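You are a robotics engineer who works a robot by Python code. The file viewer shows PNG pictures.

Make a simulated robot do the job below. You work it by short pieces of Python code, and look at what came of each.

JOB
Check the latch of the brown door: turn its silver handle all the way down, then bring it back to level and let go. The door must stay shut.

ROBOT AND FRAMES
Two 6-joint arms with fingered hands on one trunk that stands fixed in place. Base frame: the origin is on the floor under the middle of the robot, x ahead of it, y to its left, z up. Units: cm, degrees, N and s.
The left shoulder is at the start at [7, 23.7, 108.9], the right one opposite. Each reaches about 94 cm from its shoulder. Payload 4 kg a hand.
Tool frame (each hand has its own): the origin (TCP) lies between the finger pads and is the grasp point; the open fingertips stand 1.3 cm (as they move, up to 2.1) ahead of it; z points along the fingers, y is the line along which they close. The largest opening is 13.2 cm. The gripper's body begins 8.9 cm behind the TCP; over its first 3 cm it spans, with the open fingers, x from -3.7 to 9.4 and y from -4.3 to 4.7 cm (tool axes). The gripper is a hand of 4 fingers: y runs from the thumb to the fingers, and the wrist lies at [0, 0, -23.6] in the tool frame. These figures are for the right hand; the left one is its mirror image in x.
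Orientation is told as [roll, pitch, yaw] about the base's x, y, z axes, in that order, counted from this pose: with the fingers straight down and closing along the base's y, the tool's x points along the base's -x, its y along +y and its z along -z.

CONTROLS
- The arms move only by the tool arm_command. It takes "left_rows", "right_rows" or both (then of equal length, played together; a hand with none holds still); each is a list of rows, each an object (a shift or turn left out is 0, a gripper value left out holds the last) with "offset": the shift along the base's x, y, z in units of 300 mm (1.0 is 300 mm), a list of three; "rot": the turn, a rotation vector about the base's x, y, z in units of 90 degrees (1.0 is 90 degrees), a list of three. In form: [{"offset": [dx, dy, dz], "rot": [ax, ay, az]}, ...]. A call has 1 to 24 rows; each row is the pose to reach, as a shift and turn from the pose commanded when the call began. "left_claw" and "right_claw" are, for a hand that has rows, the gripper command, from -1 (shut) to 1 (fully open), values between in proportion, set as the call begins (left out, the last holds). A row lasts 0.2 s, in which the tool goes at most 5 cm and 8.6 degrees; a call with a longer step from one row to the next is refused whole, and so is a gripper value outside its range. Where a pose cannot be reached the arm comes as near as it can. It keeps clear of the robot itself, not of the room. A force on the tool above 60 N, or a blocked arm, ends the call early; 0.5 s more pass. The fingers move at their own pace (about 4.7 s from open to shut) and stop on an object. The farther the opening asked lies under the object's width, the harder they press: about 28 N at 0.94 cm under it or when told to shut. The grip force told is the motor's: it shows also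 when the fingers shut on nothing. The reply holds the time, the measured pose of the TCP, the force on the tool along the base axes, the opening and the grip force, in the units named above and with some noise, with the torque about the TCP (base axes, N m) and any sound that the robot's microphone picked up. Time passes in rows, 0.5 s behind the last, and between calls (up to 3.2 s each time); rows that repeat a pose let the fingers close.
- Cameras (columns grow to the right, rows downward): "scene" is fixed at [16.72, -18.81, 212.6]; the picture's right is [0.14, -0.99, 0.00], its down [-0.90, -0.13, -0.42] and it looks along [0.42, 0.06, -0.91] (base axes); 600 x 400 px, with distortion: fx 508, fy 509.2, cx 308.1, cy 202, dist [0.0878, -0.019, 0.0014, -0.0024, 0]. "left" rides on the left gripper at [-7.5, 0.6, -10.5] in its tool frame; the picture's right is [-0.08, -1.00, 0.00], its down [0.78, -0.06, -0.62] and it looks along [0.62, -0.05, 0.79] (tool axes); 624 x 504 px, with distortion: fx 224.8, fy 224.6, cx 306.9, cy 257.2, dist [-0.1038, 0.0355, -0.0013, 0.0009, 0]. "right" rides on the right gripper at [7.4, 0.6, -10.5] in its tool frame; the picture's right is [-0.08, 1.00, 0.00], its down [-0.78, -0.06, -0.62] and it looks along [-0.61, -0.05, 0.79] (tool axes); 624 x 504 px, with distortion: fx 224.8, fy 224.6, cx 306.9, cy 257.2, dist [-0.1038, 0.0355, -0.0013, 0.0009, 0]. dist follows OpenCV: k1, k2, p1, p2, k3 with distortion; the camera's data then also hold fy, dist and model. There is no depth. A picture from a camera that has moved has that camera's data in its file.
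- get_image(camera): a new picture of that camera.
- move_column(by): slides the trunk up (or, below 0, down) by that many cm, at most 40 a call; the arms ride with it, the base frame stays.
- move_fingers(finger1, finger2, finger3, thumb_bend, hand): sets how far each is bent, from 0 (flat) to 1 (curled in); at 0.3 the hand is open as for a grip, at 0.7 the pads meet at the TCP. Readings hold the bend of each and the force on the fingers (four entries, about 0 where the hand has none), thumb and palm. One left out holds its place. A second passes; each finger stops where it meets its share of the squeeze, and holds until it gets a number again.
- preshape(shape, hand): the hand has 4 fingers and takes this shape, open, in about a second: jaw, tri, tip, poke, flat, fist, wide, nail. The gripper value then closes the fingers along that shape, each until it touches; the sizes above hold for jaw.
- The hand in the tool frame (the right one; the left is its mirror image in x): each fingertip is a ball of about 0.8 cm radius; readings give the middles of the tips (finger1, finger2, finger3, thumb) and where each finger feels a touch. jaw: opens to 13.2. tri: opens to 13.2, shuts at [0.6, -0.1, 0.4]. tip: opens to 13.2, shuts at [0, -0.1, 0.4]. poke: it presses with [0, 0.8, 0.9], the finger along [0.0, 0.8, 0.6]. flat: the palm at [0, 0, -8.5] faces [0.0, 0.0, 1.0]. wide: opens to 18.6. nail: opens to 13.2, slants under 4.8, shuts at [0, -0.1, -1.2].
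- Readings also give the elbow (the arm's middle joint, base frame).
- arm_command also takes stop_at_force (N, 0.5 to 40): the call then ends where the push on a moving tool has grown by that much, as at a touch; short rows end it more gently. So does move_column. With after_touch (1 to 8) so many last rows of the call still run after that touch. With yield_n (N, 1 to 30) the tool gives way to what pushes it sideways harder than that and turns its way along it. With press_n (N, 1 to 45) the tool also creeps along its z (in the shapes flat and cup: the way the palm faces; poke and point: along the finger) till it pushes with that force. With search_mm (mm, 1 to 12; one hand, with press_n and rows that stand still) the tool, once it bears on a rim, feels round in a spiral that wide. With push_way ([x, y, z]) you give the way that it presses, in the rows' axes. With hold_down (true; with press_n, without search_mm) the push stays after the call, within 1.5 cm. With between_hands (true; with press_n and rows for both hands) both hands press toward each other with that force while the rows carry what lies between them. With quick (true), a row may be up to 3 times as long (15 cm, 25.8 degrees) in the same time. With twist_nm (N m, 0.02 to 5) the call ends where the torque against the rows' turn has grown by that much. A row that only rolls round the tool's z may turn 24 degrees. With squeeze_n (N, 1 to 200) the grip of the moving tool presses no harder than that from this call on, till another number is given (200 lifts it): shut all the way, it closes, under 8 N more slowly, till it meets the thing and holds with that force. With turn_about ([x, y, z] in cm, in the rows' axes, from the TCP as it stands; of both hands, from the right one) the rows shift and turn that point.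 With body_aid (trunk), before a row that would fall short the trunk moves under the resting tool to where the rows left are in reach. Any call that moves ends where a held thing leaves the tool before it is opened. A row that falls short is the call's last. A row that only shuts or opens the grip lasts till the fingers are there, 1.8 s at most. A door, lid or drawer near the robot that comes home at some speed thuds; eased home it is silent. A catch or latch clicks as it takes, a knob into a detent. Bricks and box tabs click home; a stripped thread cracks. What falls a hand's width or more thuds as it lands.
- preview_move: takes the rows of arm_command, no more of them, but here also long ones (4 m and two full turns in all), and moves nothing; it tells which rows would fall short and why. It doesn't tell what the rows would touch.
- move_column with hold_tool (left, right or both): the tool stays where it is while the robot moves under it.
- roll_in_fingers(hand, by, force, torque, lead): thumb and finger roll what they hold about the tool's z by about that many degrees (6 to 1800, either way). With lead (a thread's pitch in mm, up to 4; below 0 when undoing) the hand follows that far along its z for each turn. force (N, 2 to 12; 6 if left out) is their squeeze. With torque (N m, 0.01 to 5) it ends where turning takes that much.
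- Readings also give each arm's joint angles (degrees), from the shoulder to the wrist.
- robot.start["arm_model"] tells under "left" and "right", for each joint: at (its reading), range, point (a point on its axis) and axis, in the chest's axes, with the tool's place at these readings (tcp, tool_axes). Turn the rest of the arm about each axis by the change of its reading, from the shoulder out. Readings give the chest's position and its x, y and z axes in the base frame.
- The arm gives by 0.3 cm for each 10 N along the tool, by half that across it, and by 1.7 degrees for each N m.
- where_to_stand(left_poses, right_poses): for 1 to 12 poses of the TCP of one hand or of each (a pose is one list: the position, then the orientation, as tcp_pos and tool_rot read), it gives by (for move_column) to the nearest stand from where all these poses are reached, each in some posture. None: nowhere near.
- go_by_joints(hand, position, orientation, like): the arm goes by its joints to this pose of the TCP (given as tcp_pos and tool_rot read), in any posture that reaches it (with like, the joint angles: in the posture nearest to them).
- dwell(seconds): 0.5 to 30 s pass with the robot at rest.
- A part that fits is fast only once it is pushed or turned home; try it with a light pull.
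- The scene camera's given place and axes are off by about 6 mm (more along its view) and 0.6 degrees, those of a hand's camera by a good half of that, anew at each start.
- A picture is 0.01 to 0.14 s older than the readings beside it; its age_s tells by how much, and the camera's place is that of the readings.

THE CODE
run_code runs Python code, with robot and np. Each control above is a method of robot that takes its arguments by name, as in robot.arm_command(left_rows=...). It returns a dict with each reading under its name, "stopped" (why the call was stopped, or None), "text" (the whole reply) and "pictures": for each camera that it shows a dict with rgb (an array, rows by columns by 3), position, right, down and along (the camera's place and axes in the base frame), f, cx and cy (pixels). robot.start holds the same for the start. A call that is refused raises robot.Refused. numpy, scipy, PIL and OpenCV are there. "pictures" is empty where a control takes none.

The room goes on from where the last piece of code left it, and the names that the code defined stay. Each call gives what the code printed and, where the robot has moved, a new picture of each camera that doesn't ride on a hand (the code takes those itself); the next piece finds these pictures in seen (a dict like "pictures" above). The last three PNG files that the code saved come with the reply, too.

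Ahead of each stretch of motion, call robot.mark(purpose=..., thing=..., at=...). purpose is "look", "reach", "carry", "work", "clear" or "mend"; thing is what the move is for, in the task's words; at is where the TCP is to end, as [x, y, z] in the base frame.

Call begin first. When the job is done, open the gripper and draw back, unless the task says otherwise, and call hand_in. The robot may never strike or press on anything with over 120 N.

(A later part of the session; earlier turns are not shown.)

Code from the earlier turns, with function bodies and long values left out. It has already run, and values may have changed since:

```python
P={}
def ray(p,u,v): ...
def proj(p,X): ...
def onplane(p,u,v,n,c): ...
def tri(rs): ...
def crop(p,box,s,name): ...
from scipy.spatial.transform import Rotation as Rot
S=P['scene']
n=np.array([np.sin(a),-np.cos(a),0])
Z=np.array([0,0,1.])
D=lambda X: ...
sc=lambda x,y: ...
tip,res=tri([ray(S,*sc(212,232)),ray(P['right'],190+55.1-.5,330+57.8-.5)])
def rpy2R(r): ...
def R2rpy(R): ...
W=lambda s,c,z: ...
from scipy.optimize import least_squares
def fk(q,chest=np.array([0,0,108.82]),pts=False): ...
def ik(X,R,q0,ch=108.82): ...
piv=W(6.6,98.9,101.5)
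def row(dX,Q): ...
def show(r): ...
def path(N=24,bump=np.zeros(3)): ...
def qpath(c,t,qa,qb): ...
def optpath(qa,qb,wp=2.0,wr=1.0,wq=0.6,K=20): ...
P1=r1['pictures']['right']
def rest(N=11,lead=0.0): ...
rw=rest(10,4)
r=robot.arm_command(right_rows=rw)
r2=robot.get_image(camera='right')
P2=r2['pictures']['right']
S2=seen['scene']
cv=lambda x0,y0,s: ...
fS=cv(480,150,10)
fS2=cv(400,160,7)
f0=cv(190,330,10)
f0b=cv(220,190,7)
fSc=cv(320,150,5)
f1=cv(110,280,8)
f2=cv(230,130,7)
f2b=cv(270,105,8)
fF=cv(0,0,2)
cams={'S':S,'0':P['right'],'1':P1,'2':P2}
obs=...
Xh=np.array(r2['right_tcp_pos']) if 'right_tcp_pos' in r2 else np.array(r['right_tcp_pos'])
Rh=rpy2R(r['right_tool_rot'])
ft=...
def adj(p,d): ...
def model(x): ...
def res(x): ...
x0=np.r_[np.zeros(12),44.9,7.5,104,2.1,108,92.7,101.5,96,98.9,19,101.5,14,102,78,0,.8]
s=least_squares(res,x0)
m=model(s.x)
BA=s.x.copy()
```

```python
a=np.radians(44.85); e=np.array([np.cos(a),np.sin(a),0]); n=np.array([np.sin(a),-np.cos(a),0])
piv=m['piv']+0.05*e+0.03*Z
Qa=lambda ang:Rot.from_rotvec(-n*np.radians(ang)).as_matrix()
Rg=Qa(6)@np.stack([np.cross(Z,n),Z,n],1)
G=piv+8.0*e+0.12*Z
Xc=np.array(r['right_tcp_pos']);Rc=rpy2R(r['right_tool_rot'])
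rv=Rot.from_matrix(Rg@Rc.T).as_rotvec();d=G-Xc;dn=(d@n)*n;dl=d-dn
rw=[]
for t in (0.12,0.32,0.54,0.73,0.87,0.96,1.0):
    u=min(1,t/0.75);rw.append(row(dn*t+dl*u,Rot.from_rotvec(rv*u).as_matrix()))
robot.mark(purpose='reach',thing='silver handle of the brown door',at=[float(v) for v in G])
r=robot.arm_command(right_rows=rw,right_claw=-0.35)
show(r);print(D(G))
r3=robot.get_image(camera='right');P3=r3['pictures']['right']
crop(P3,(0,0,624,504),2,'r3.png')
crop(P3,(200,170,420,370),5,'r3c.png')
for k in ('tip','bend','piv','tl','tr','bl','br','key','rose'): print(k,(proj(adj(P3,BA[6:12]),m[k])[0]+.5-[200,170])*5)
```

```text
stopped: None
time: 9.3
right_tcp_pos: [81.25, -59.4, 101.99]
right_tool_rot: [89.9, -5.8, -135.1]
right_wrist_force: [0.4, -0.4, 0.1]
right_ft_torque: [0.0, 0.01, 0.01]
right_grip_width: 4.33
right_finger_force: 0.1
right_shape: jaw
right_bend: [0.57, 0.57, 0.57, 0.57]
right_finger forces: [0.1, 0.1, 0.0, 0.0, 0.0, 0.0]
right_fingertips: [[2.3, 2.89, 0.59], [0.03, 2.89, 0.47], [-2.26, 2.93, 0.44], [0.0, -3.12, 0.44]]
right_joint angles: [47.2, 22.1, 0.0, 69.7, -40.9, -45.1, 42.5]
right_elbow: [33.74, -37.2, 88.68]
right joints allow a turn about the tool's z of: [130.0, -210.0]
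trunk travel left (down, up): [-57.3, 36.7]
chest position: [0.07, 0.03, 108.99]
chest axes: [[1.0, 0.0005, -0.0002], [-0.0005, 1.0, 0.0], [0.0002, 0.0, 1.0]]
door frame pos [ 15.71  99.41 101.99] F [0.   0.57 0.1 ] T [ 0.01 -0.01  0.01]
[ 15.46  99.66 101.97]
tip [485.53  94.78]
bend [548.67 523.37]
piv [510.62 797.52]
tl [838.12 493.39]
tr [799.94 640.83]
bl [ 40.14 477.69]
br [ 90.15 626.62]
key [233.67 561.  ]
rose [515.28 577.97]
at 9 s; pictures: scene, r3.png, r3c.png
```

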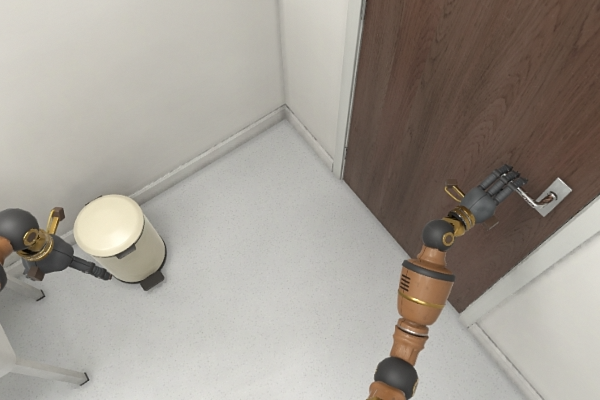

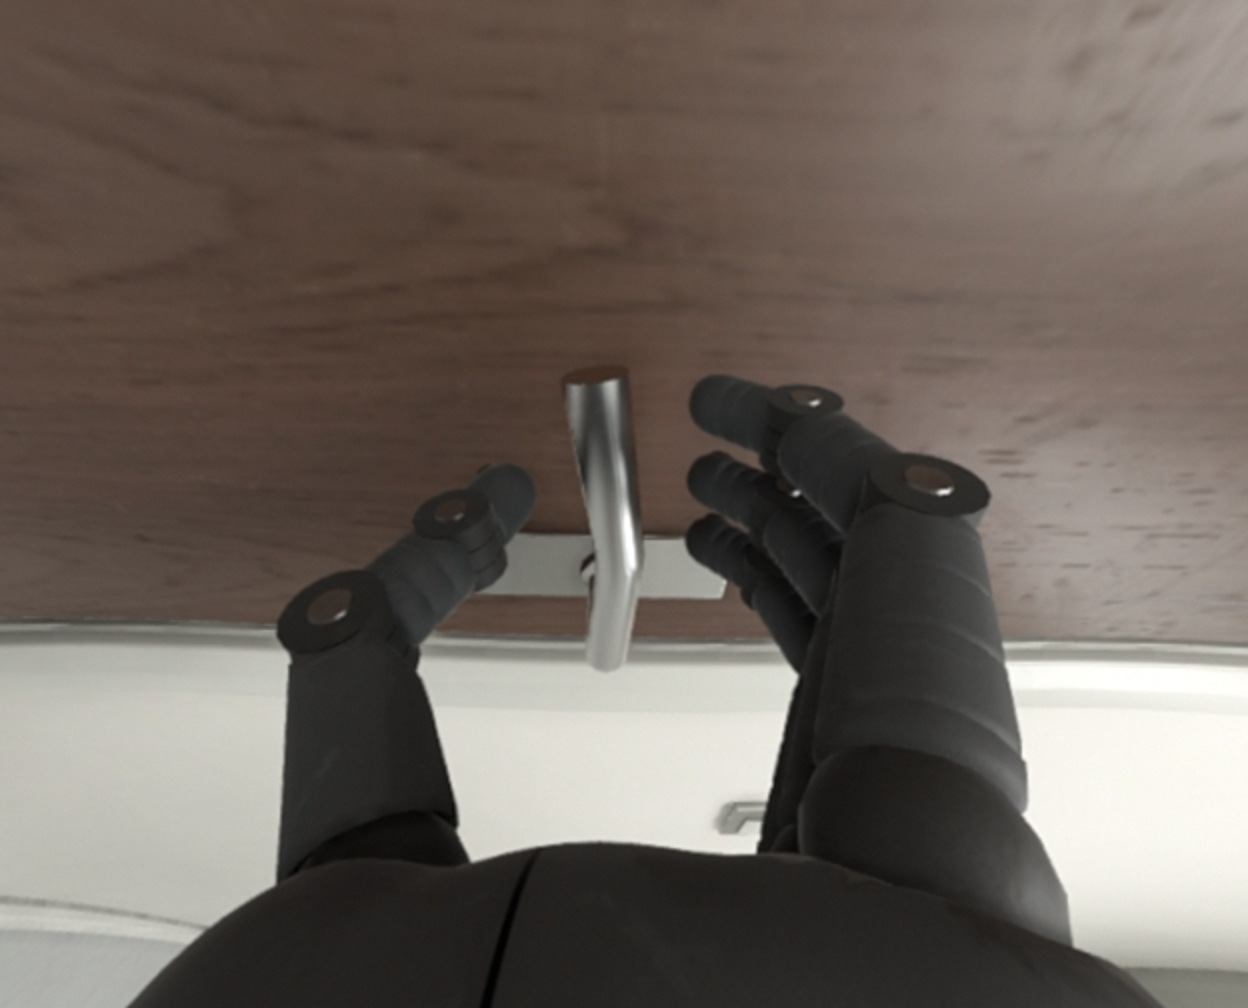

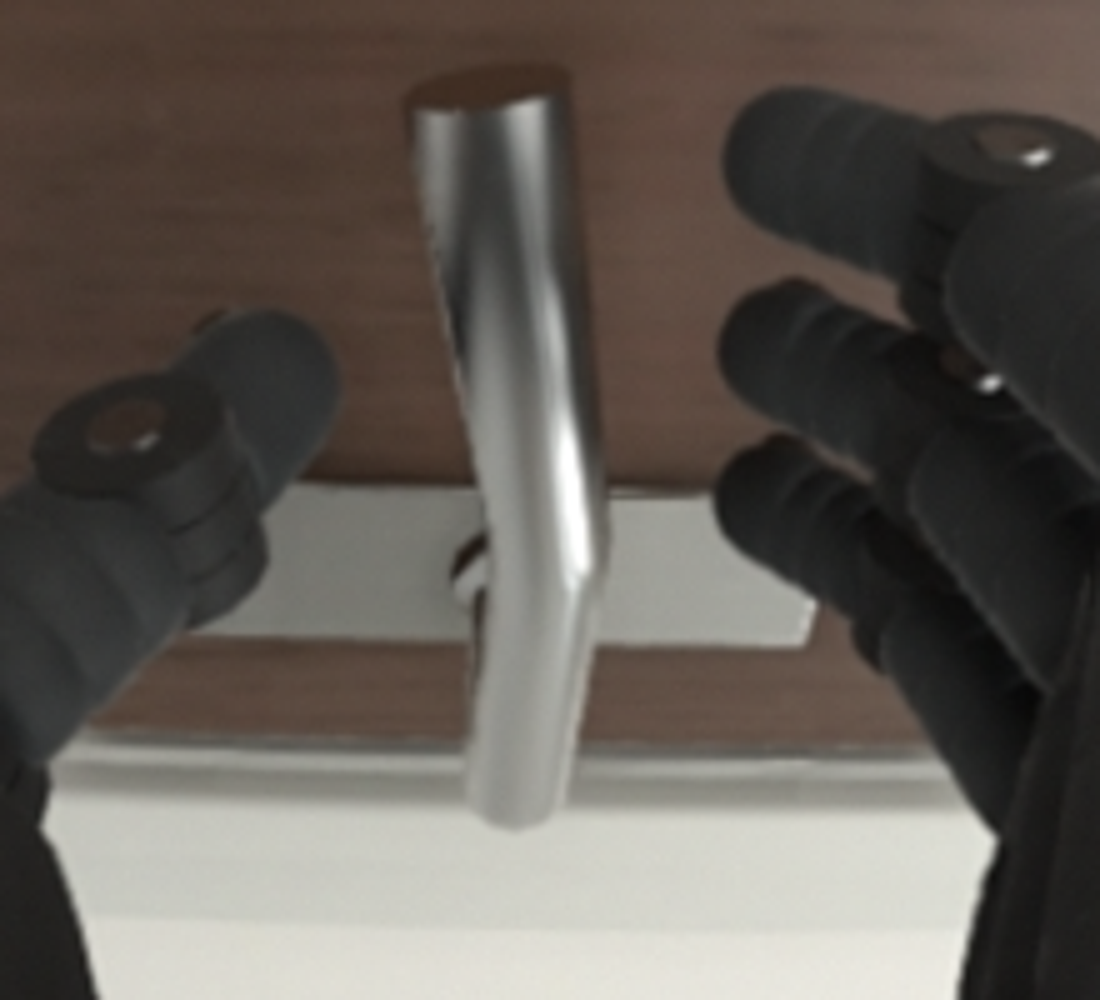

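```python
I3=np.eye(3)
r=robot.arm_command(right_rows=[row(0.15*n-0.1*e,I3)]*6,right_claw=-1)
show(r)
r4=robot.get_image(camera='right');P4=r4['pictures']['right']
crop(P4,(0,0,624,504),2,'r4.png')
```

```text
stopped: None
time: 11.0
right_tcp_pos: [81.24, -59.57, 102.1]
right_tool_rot: [89.9, -5.8, -135.0]
right_wrist_force: [-2.0, -1.6, 0.6]
right_mean force: [-0.2, -0.15, 0.3]
right_ft_torque: [-0.01, 0.0, 0.0]
right_grip_width: 1.04
right_finger_force: 27.8
right_shape: jaw
right_bend: [0.67, 0.67, 0.68, 0.66]
right_finger forces: [4.6, 4.1, 3.7, 0.0, 12.3, 0.1]
right_fingertips: [[2.24, 1.21, 0.53], [0.03, 1.32, 0.48], [-2.35, 1.25, 0.48], [-0.08, -1.49, 0.21]]
right_touch: [[2.24, 0.79, 0.37], [0.07, 0.65, 0.32], [-2.26, 0.7, 0.23], [0.03, -0.79, 0.15]]
right_joint angles: [47.3, 22.1, 0.0, 69.6, -40.8, -44.9, 42.4]
right_elbow: [33.47, -37.1, 88.85]
right joints allow a turn about the tool's z of: [130.0, -210.0]
trunk travel left (down, up): [-57.3, 36.7]
chest position: [0.07, 0.02, 109.0]
chest axes: [[1.0, -0.0002, -0.0002], [0.0002, 1.0, 0.0001], [0.0002, -0.0001, 1.0]]
door frame pos [ 15.58  99.53 102.1 ] F [-2.55 -0.28  0.6 ] T [-0.01 -0.01  0.  ]
at 11 s; pictures: scene, r4.png
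```

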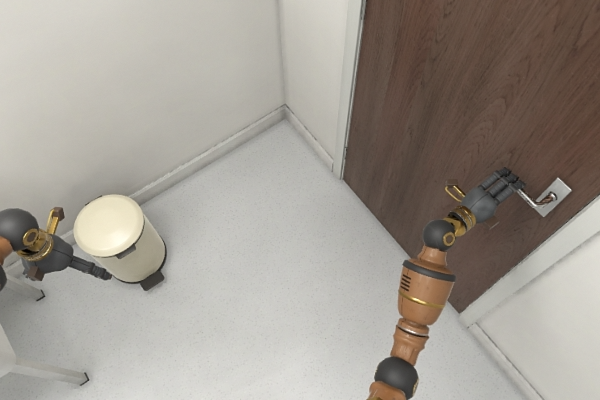

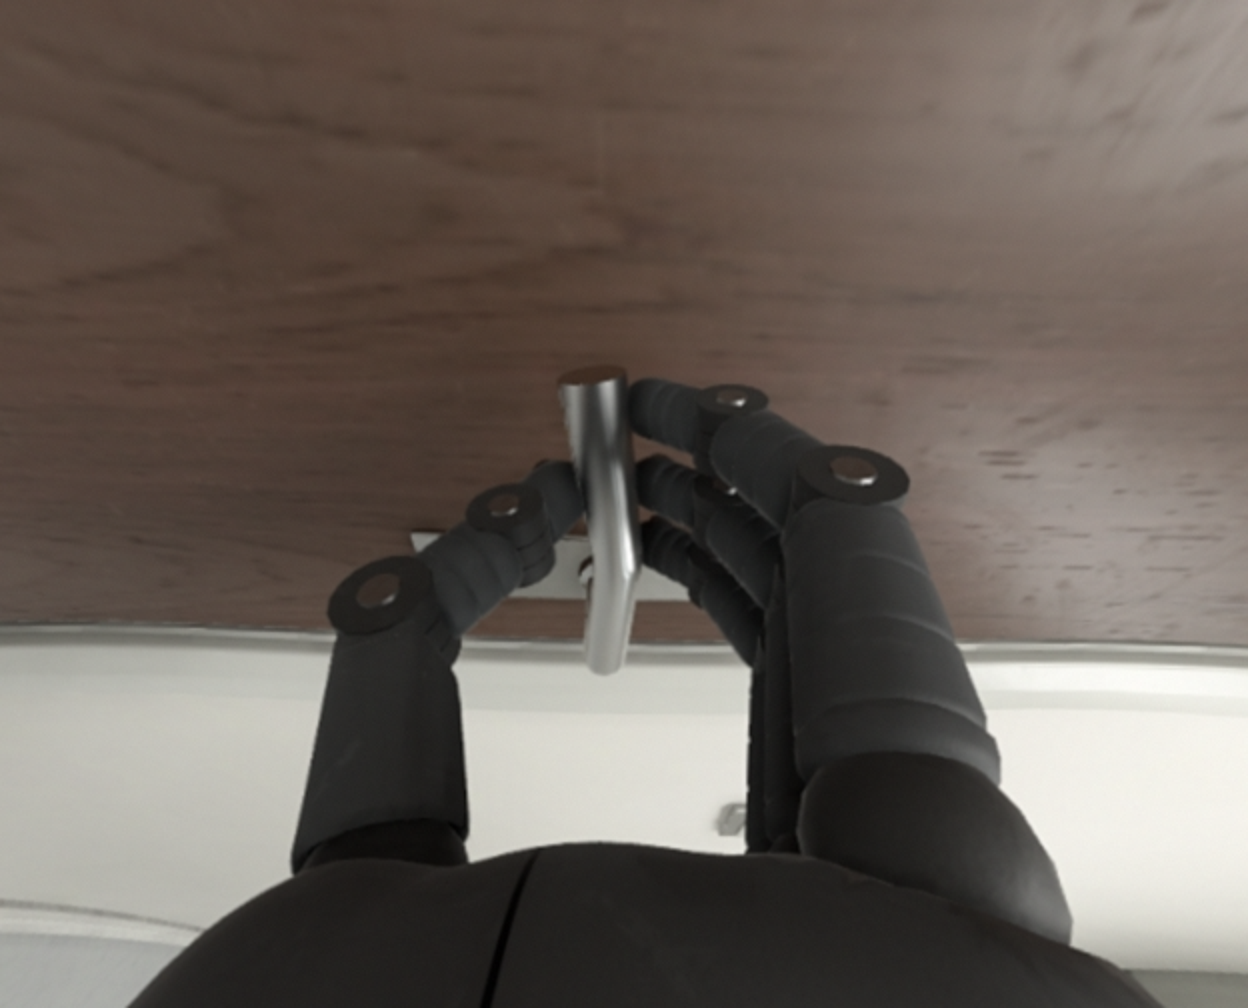

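```python
Xg=np.array(r['right_tcp_pos']);Rgm=rpy2R(r['right_tool_rot'])
def state(r):
    X=np.array(r['right_tcp_pos']);R=rpy2R(r['right_tool_rot']);v=X-piv;v0=Xg-piv
    ap=np.degrees(np.arctan2(-v[2],v@e)-np.arctan2(-v0[2],v0@e));ar=-Rot.from_matrix(R@Rgm.T).as_rotvec(degrees=True)@n
    F=np.array(r['right_wrist_force']);T=np.array(r['right_ft_torque'])
    print('angle by pos %.1f by rot %.1f radius %.2f depth %.2f Ftan %.1f Frad %.1f Fn %.1f Tpiv %.2f'%(ap,ar,np.hypot(v@e,v[2]),(X-Xg)@n,F@(Qa(ap)@Z),F@(Qa(ap)@e),F@n,(T+np.cross(v/100,F))@n))
    return ap,ar
def arc(a0,angs):
    v=Qa(a0)@(Xg-piv);return [row(Qa(b-a0)@v-v,Qa(b-a0)) for b in angs]
robot.mark(purpose='work',thing='silver handle of the brown door: turn it all the way down',at=[float(v) for v in piv+Qa(40)@(Xg-piv)])
r=robot.arm_command(right_rows=arc(0,np.arange(3,24.1,3)),stop_at_force=22)
show(r);state(r)
P5=robot.get_image(camera='right')['pictures']['right']
crop(P5,(0,0,624,504),2,'r5.png')
```

```text
stopped: None
time: 13.1
right_tcp_pos: [80.91, -60.2, 98.7]
right_tool_rot: [90.0, -30.0, -135.1]
right_wrist_force: [2.2, -1.7, 1.5]
right_ft_torque: [0.11, -0.07, 0.06]
right_grip_width: 1.02
right_finger_force: 28.2
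right_shape: jaw
right_bend: [0.67, 0.67, 0.68, 0.67]
right_finger forces: [9.3, 8.0, 6.9, 0.0, 21.9, 0.0]
right_fingertips: [[2.31, 1.28, 0.51], [0.03, 1.32, 0.48], [-2.31, 1.15, 0.49], [0.05, -1.19, 0.24]]
right_touch: [[2.23, 0.78, 0.33], [-0.03, 0.79, 0.24], [-2.17, 0.68, 0.13], [-0.04, -0.55, 0.02]]
right_joint angles: [44.2, 22.7, 0.0, 68.7, -43.4, -42.6, 22.9]
right_elbow: [32.26, -37.25, 87.6]
right joints allow a turn about the tool's z of: [150.0, -190.0]
trunk travel left (down, up): [-57.3, 36.7]
chest position: [0.07, 0.02, 108.99]
chest axes: [[1.0, 0.0003, -0.0005], [-0.0003, 1.0, 0.0001], [0.0005, -0.0001, 1.0]]
door frame pos [14.91 99.74 98.7 ] F [0.36 2.76 1.5 ] T [0.03 0.13 0.06]
angle by pos 24.7 by rot 24.2 radius 8.08 depth 0.21 Ftan 1.5 Frad -0.3 Fn 2.8 Tpiv 0.25
at 13 s; pictures: scene, r5.png
```

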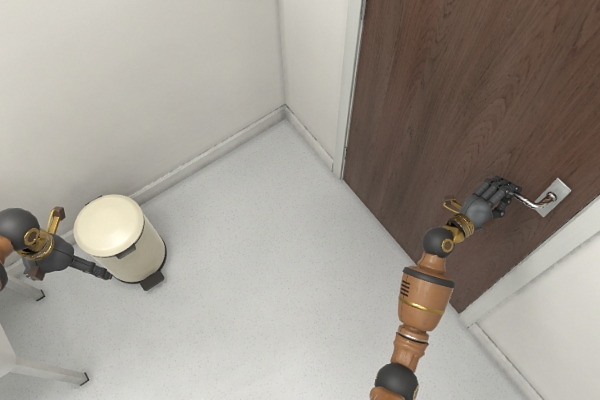

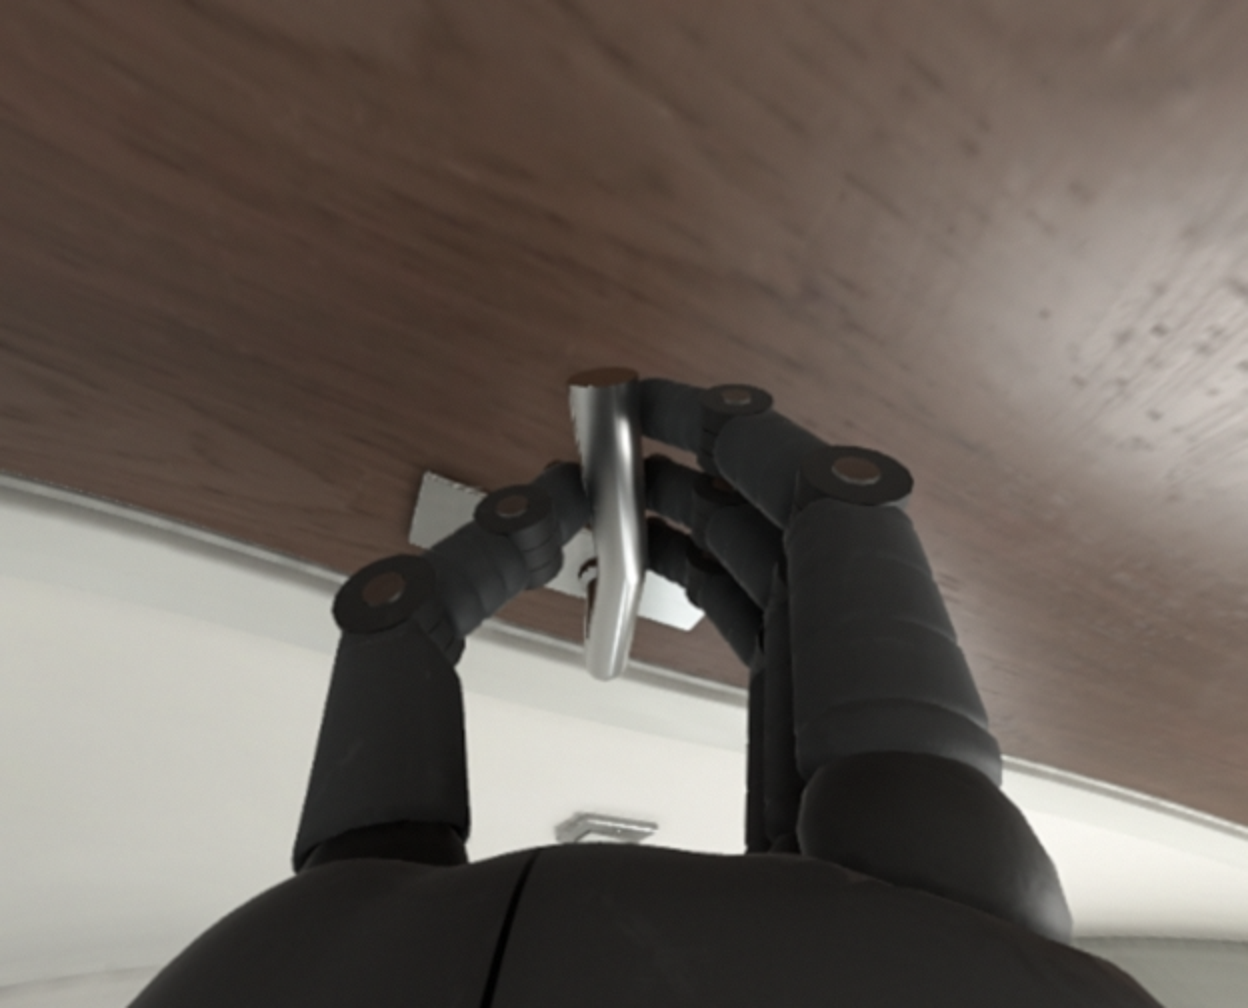

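```python
angs=np.arange(26,66.1,2)
rw=arc(24,angs)
for i,w_ in enumerate(rw): w_['offset']=[float(v) for v in np.array(w_['offset'])+n*0.06*min(1,(i+1)/3)/30]
print(robot.preview_move(right_rows=rw)['text'])
r=robot.arm_command(right_rows=rw,stop_at_force=9)
show(r);ap,ar=state(r)
P6=robot.get_image(camera='right')['pictures']['right']
crop(P6,(0,0,624,504),2,'r6.png')
```

```text
every row is in reach
right fingertips at the last pose, as now bent (base frame): [[79.7, -62.0, 92.7], [79.2, -62.5, 94.8], [78.5, -63.1, 97.0], [77.3, -64.0, 94.1]]
stopped: stopped in row 6 (right hand): the held thing left the tool; the commanded pose is now the measured one
time: 15.2
right_tcp_pos: [80.18, -60.63, 97.44]
right_tool_rot: [89.9, -41.3, -135.3]
right_wrist_force: [1.7, 0.2, 1.7]
right_ft_torque: [0.06, 0.01, -0.03]
right_grip_width: 0.0
right_finger_force: 3.6
right_shape: jaw
right_bend: [0.73, 0.68, 0.74, 0.75]
right_finger forces: [2.4, 0.0, 0.1, 0.0, 0.1, 0.0]
right_fingertips: [[2.33, 0.09, 0.24], [-0.01, 1.15, 0.62], [-2.34, -0.17, 0.17], [0.05, -0.06, -0.13]]
right_touch: [[2.42, 2.34, -3.27], -, -, -]
right_joint angles: [42.5, 23.3, 0.0, 69.2, -43.7, -42.5, 13.2]
right_elbow: [31.69, -37.6, 87.09]
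right joints allow a turn about the tool's z of: [160.0, -180.0]
trunk travel left (down, up): [-57.3, 36.7]
chest position: [0.06, 0.05, 108.99]
chest axes: [[1.0, 0.0001, -0.0002], [-0.0001, 1.0, -0.0002], [0.0002, 0.0002, 1.0]]
stopped in row 6 (right hand): the held thing left the tool; the commanded pose is now the measured one
door frame pos [14.08 99.53 97.44] F [1.35 1.06 1.7 ] T [ 0.05  0.04 -0.03]
angle by pos 35.4 by rot 35.5 radius 7.95 depth 0.00 Ftan 2.2 Frad 0.1 Fn 1.1 Tpiv 0.21
at 15 s; pictures: scene, r6.png
```

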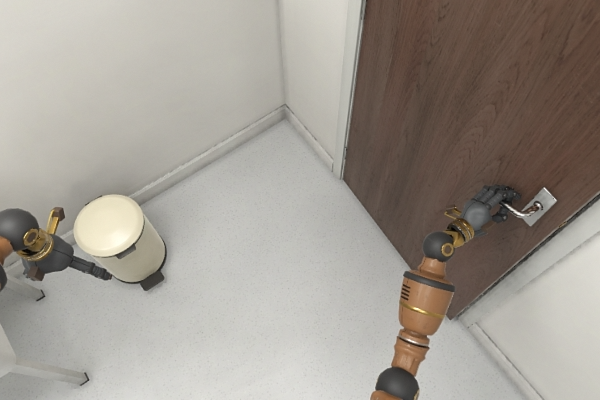

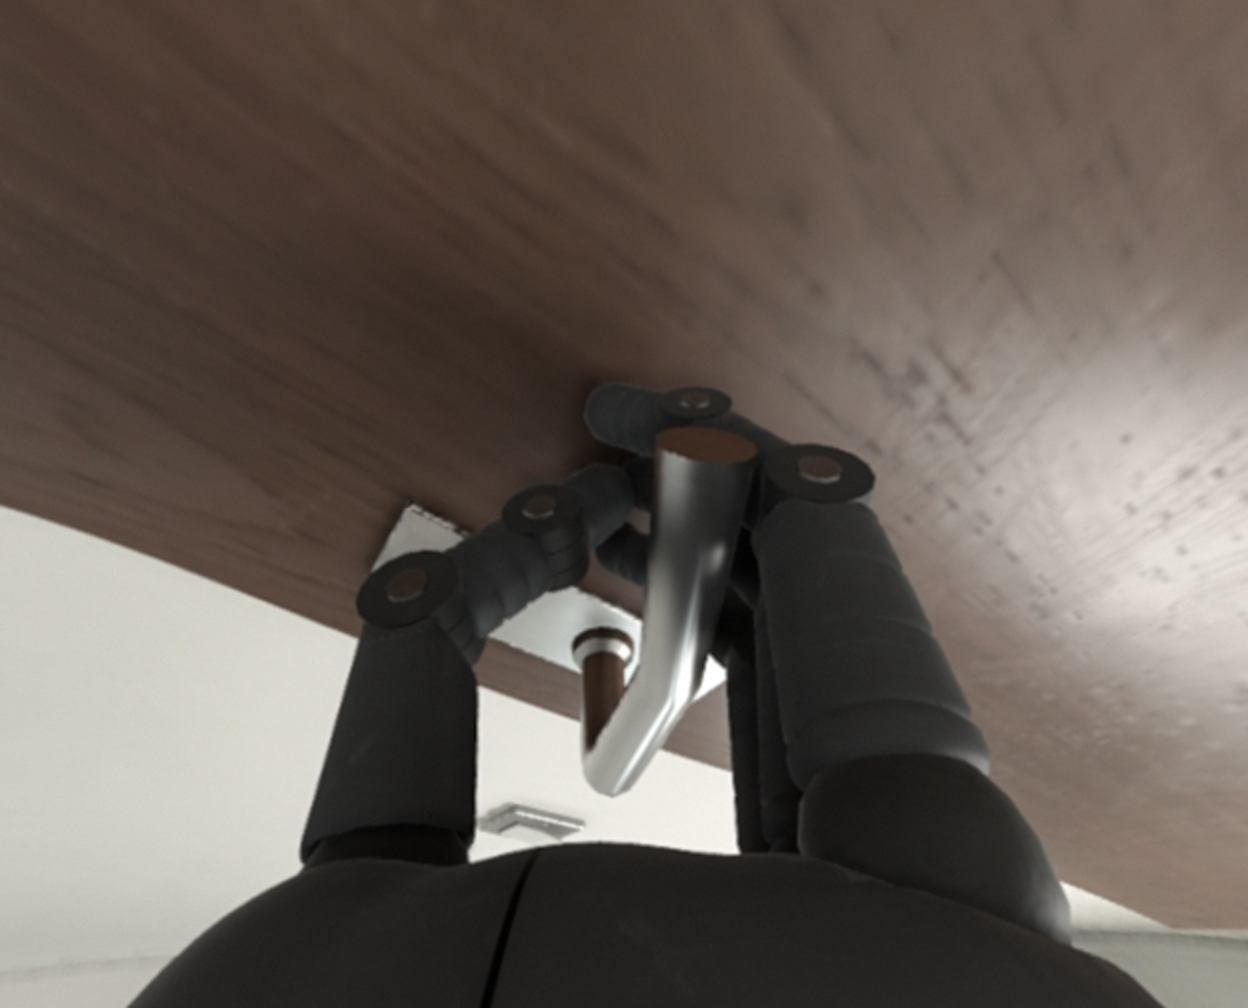

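```python
r7=robot.get_image(camera='right');P7=r7['pictures']['right'];print(r7['text'])
S7=robot.get_image(camera='scene')['pictures']['scene']
crop(P7,(170,170,450,420),4,'a.png');crop(S7,(420,160,600,330),6,'b.png')
A7=adj(P6,BA[6:12]);Xh=np.array(r['right_tcp_pos']);Rh=rpy2R(r['right_tool_rot'])
T=lambda X:Rh.T@(X-Xh)
for nm,uv,x in (('f1 pip',(820,467),3.35),('f1 dip',(695,399),3.2),('th pip',(406,584),1.1),('th dip',(539,505),.95)):
    print(nm,T(onplane(A7,*fF(*uv),Rh[:,0],Rh[:,0]@Xh+x)))
for nm,uv,k in (('rose',(602,648),'rose'),('bl',(411,503),'bl')):
    X,er=tri([ray(A7,*fF(*uv)),(m[k],n)]);print(nm,D(X)-D(m[k]),er)
```

```text
taken
f1 pip [ 3.35  3.76 -4.16]
f1 dip [ 3.2   2.18 -0.94]
th pip [ 1.1  -4.06 -4.09]
th dip [ 0.95 -1.64 -1.46]
rose [ 0.03 -4.58  0.05] [np.float64(0.05870701824478982), np.float64(0.058707018244809644)]
bl [-0.   -4.4   0.04] [np.float64(0.03821205452355533), np.float64(0.038212054523522894)]
at 15 s; pictures: a.png, b.png
```

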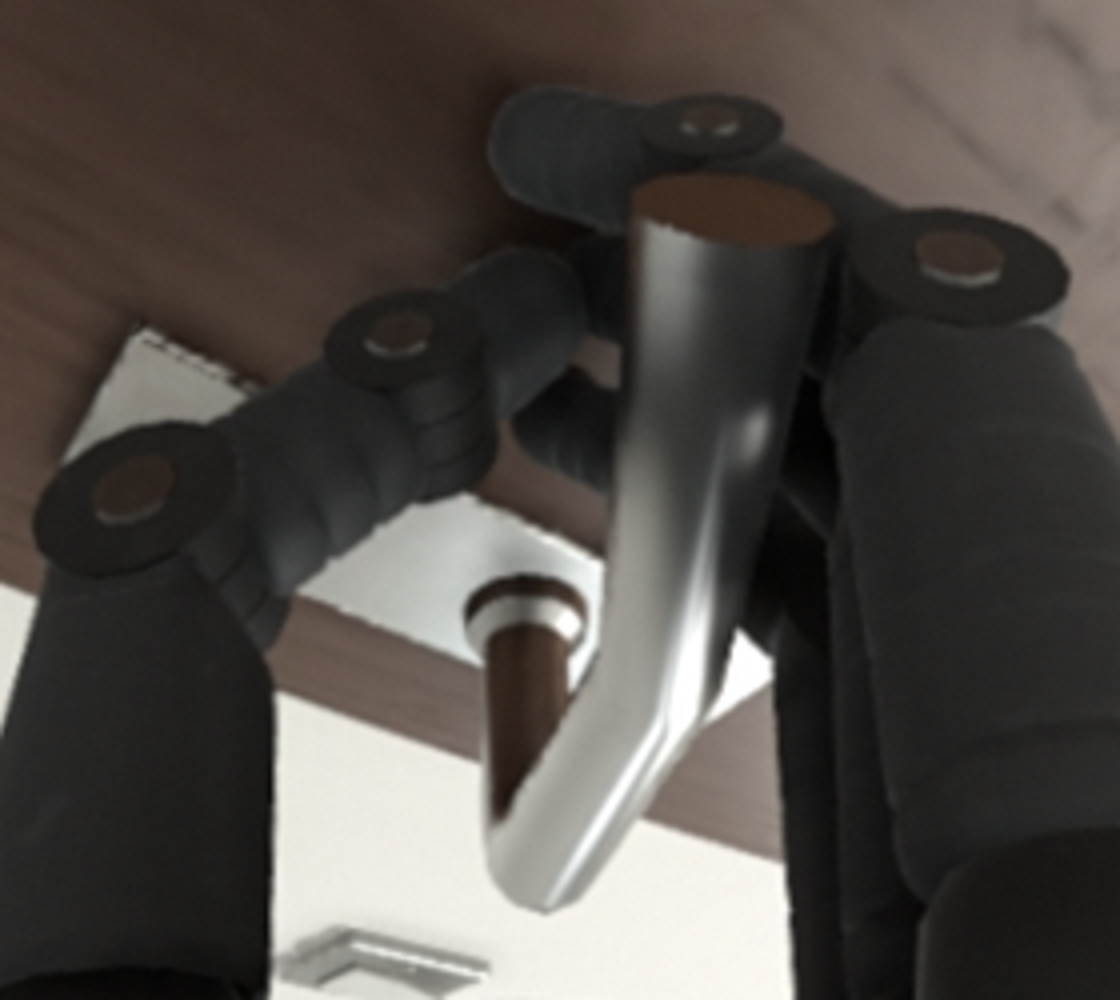

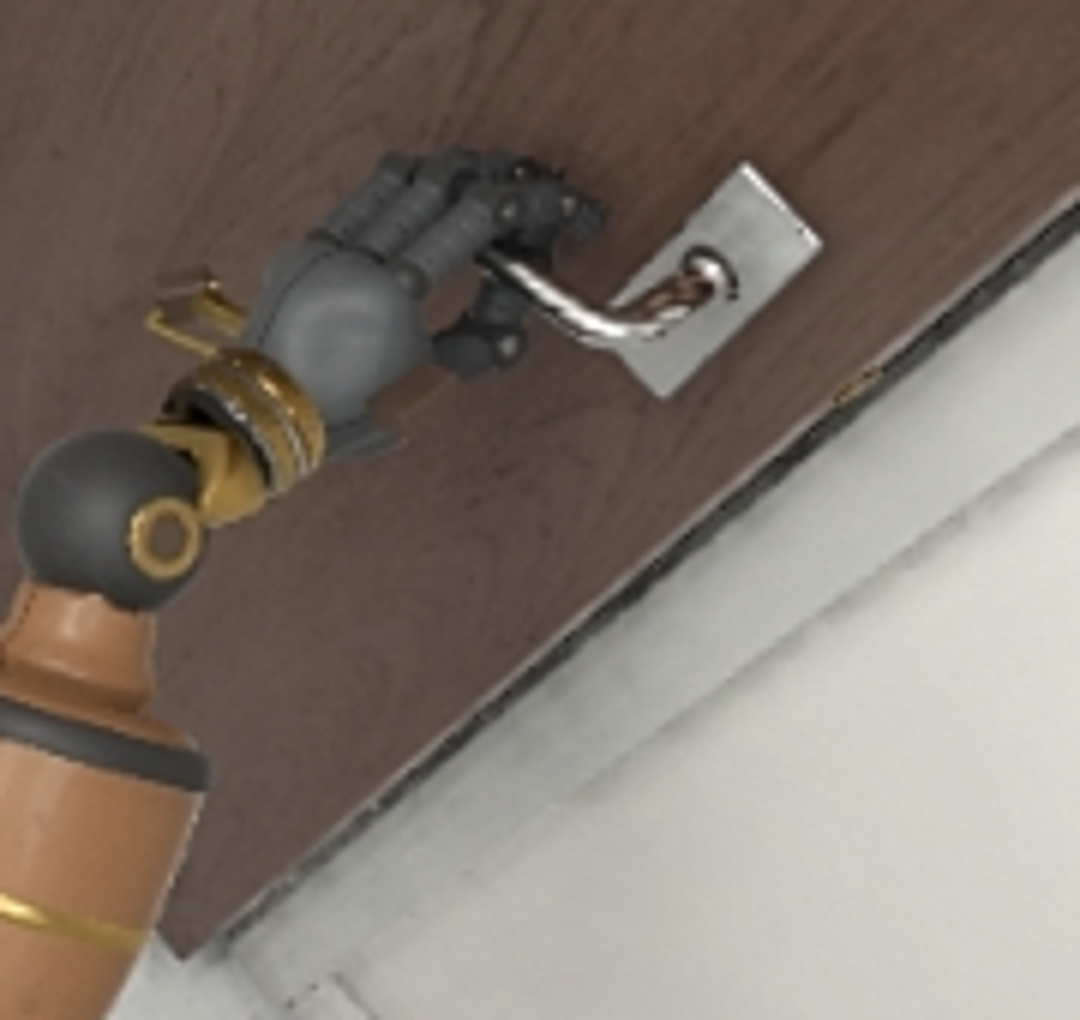

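```python
Xc=np.array(r['right_tcp_pos']);v=Xc-piv
ds=np.r_[np.arange(1,13)*0.3,3.6+np.arange(1,9)*0.18]
rw=[]
for i,dd in enumerate(ds):
    b=8*min(1,(i+1)/4);rw.append(row(Qa(b)@v-v+dd*n,Qa(b)))
print(robot.preview_move(right_rows=rw)['text'])
robot.mark(purpose='mend',thing='brown door: ease it shut again',at=[float(x) for x in piv+Qa(8)@v+4.4*n])
r=robot.arm_command(right_rows=rw,stop_at_force=9)
show(r);ap,ar=state(r)
P8=robot.get_image(camera='right')['pictures']['right']
crop(P8,(0,0,624,504),2,'r8.png')
for k in ('piv','tl','tr','bl','br','key','rose'): print(k,(proj(adj(P8,BA[6:12]),m[k])[0]+.5)*2)
S8=robot.get_image(camera='scene')['pictures']['scene'];crop(S8,(480,150,600,240),10,'b.png')
```

```text
every row is in reach
right fingertips at the last pose, as now bent (base frame): [[84.8, -63.7, 95.0], [84.2, -64.6, 97.1], [82.5, -65.9, 98.4], [83.1, -64.9, 96.2]]
stopped: stopped in row 19 (right hand): the force on the tool changed by as much as was asked; the commanded pose now lies on the row's line, as far along as the tool got
time: 19.6
right_tcp_pos: [82.69, -64.16, 96.62]
right_tool_rot: [90.1, -49.0, -135.4]
right_wrist_force: [-2.1, 2.9, 2.2]
right_ft_torque: [0.09, 0.02, -0.07]
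right_grip_width: 0.63
right_finger_force: 3.1
right_shape: jaw
right_bend: [0.71, 0.7, 0.71, 0.67]
right_finger forces: [3.3, 4.2, 0.0, 0.0, 0.0, 0.0]
right_fingertips: [[2.29, 0.56, 0.55], [-0.01, 0.75, 0.52], [-2.32, 0.5, 0.51], [-0.04, -1.02, 0.01]]
right_touch: [[2.4, 2.73, -3.51], [0.09, 0.73, 1.44], -, -]
right_joint angles: [49.0, 24.1, 0.0, 55.4, -49.1, -35.0, 11.7]
right_elbow: [33.75, -38.37, 89.82]
right joints allow a turn about the tool's z of: [160.0, -180.0]
trunk travel left (down, up): [-57.3, 36.7]
chest position: [-0.06, 0.09, 108.98]
chest axes: [[1.0, 0.0001, 0.0004], [-0.0001, 1.0, -0.0009], [-0.0004, 0.0009, 1.0]]
stopped in row 19 (right hand): the force on the tool changed by as much as was asked; the commanded pose now lies on the row's line, as far along as the tool got
door frame pos [ 13.37 103.8   96.62] F [ 0.56 -3.54  2.2 ] T [ 0.08  0.05 -0.07]
angle by pos 43.3 by rot 43.2 radius 7.89 depth 4.28 Ftan 2.0 Frad -1.1 Fn -3.5 Tpiv 0.21
piv [592.04 764.81]
tl [723.69 670.11]
tr [656.37 703.39]
bl [429.64 478.86]
br [371.79 548.77]
key [483.05 567.77]
rose [596.11 640.75]
at 20 s; pictures: scene, r8.png, b.png
```

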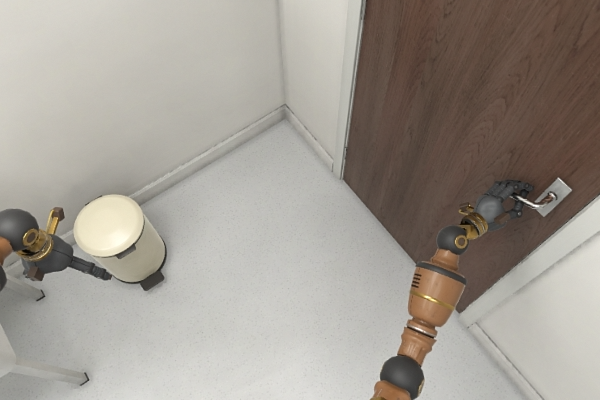

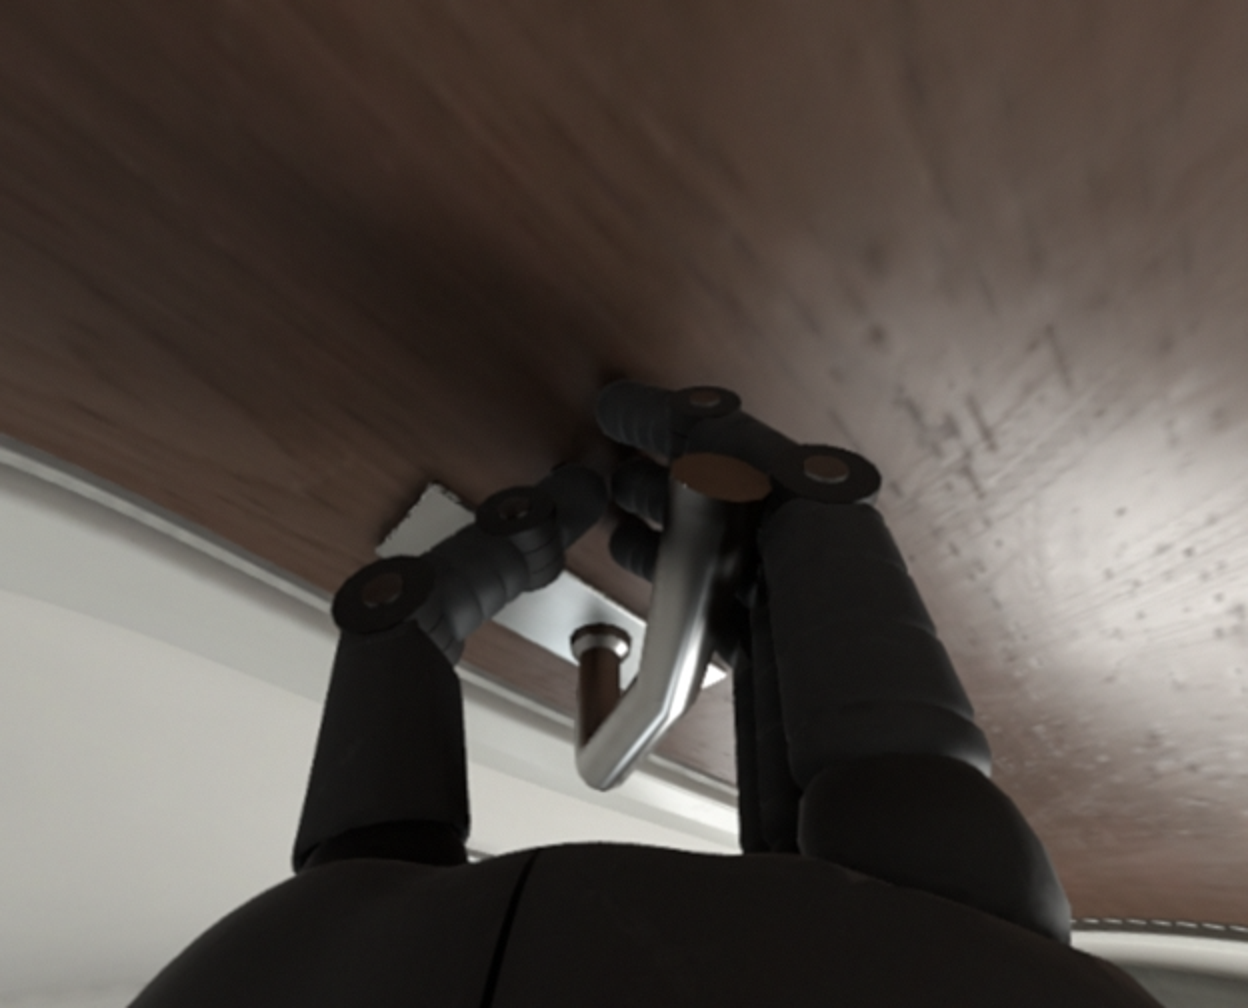

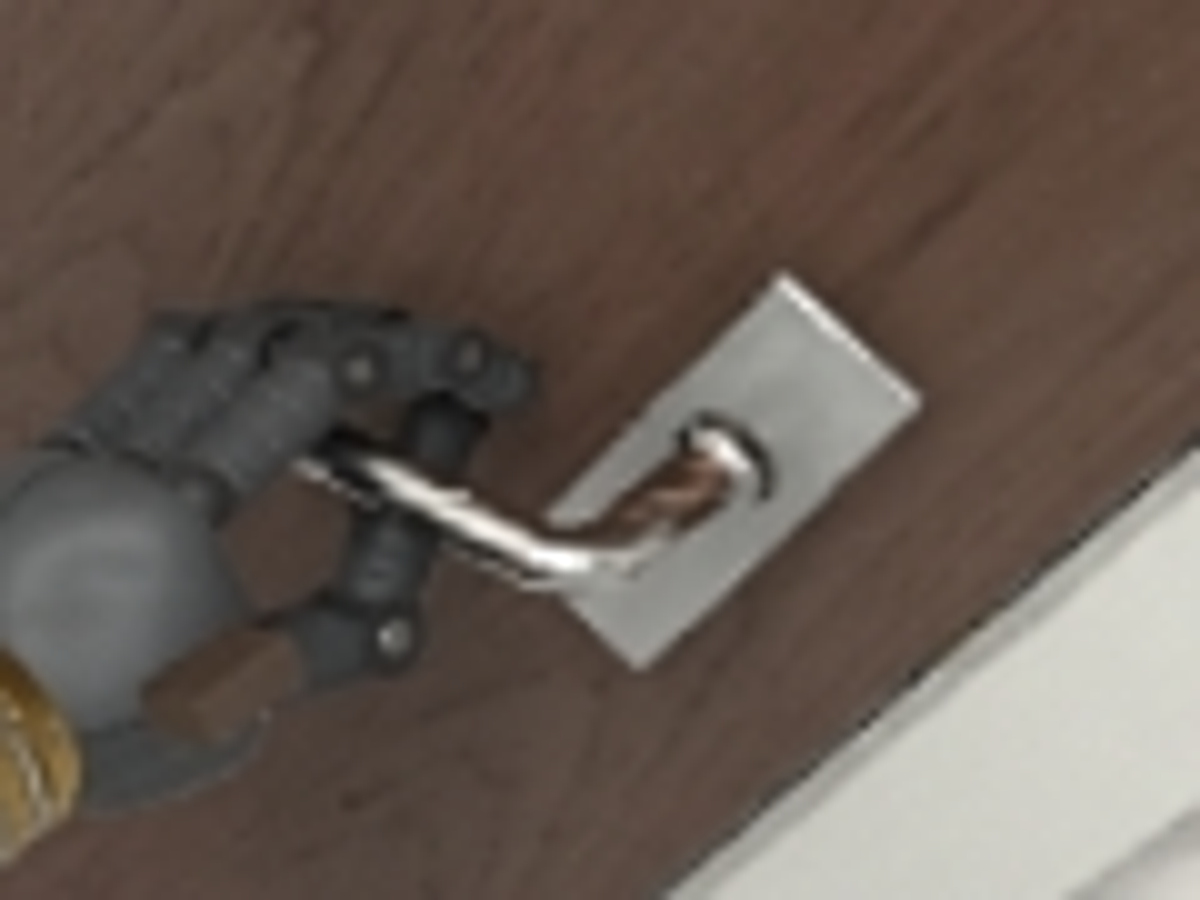

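```python
Xc=np.array(r['right_tcp_pos']);v=Xc-piv
rw=[row(Qa(b)@v-v-0.15*n,Qa(b)) for b in np.r_[0.7,np.arange(2,27,1.5)]]
print(robot.preview_move(right_rows=rw)['text'])
robot.mark(purpose='work',thing='silver handle of the brown door: turn it all the way down',at=[float(x) for x in piv+Qa(15)@v])
r=robot.arm_command(right_rows=rw,stop_at_force=9)
show(r);ap,ar=state(r)
P9=robot.get_image(camera='right')['pictures']['right']
crop(P9,(0,0,624,504),2,'r9.png')
for k in ('piv','tl','tr','bl','br','key','rose'): print(k,(proj(adj(P9,BA[6:12]),m[k])[0]+.5)*2)
S9=robot.get_image(camera='scene')['pictures']['scene'];crop(S9,(480,150,600,240),10,'b.png')
```

```text
every row is in reach
right fingertips at the last pose, as now bent (base frame): [[81.8, -65.7, 92.3], [81.5, -66.0, 94.6], [80.9, -66.6, 96.8], [80.0, -66.9, 94.2]]
stopped: stopped in row 11 (right hand): the force on the tool changed by as much as was asked; the commanded pose now lies on the row's line, as far along as the tool got
time: 22.4
right_tcp_pos: [82.05, -64.7, 95.98]
right_tool_rot: [90.0, -60.5, -136.1]
right_wrist_force: [6.0, 5.6, 4.8]
right_ft_torque: [0.31, -0.06, -0.48]
right_grip_width: 0.15
right_finger_force: 27.9
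right_shape: jaw
right_bend: [0.73, 0.69, 0.77, 0.74]
right_finger forces: [11.7, 0.1, 0.1, 0.1, 0.1, 0.1]
right_fingertips: [[2.29, 0.07, 0.12], [0.02, 0.91, 0.45], [-2.25, -0.67, -0.1], [-0.01, 0.11, -0.27]]
right_touch: [[2.41, 2.81, -3.5], -, -, -]
right_joint angles: [47.7, 24.8, 0.0, 56.2, -49.2, -35.5, 1.2]
right_elbow: [33.01, -38.55, 89.55]
right joints allow a turn about the tool's z of: [170.0, -170.0]
trunk travel left (down, up): [-57.3, 36.7]
chest position: [-0.07, 0.08, 109.0]
chest axes: [[1.0, 0.0002, -0.0004], [-0.0002, 1.0, -0.0013], [0.0004, 0.0013, 1.0]]
stopped in row 11 (right hand): the force on the tool changed by as much as was asked; the commanded pose now lies on the row's line, as far along as the tool got
door frame pos [ 12.54 103.74  95.98] F [8.2  0.26 4.8 ] T [ 0.18  0.26 -0.48]
angle by pos 50.9 by rot 54.7 radius 7.76 depth 4.21 Ftan 9.4 Frad 1.4 Fn 0.3 Tpiv 0.99
piv [580.39 757.03]
tl [699.8  678.16]
tr [626.21 702.25]
bl [466.62 446.32]
br [380.92 507.35]
key [494.81 545.3 ]
rose [588.43 634.04]
at 22 s; pictures: scene, r9.png, b.png
```

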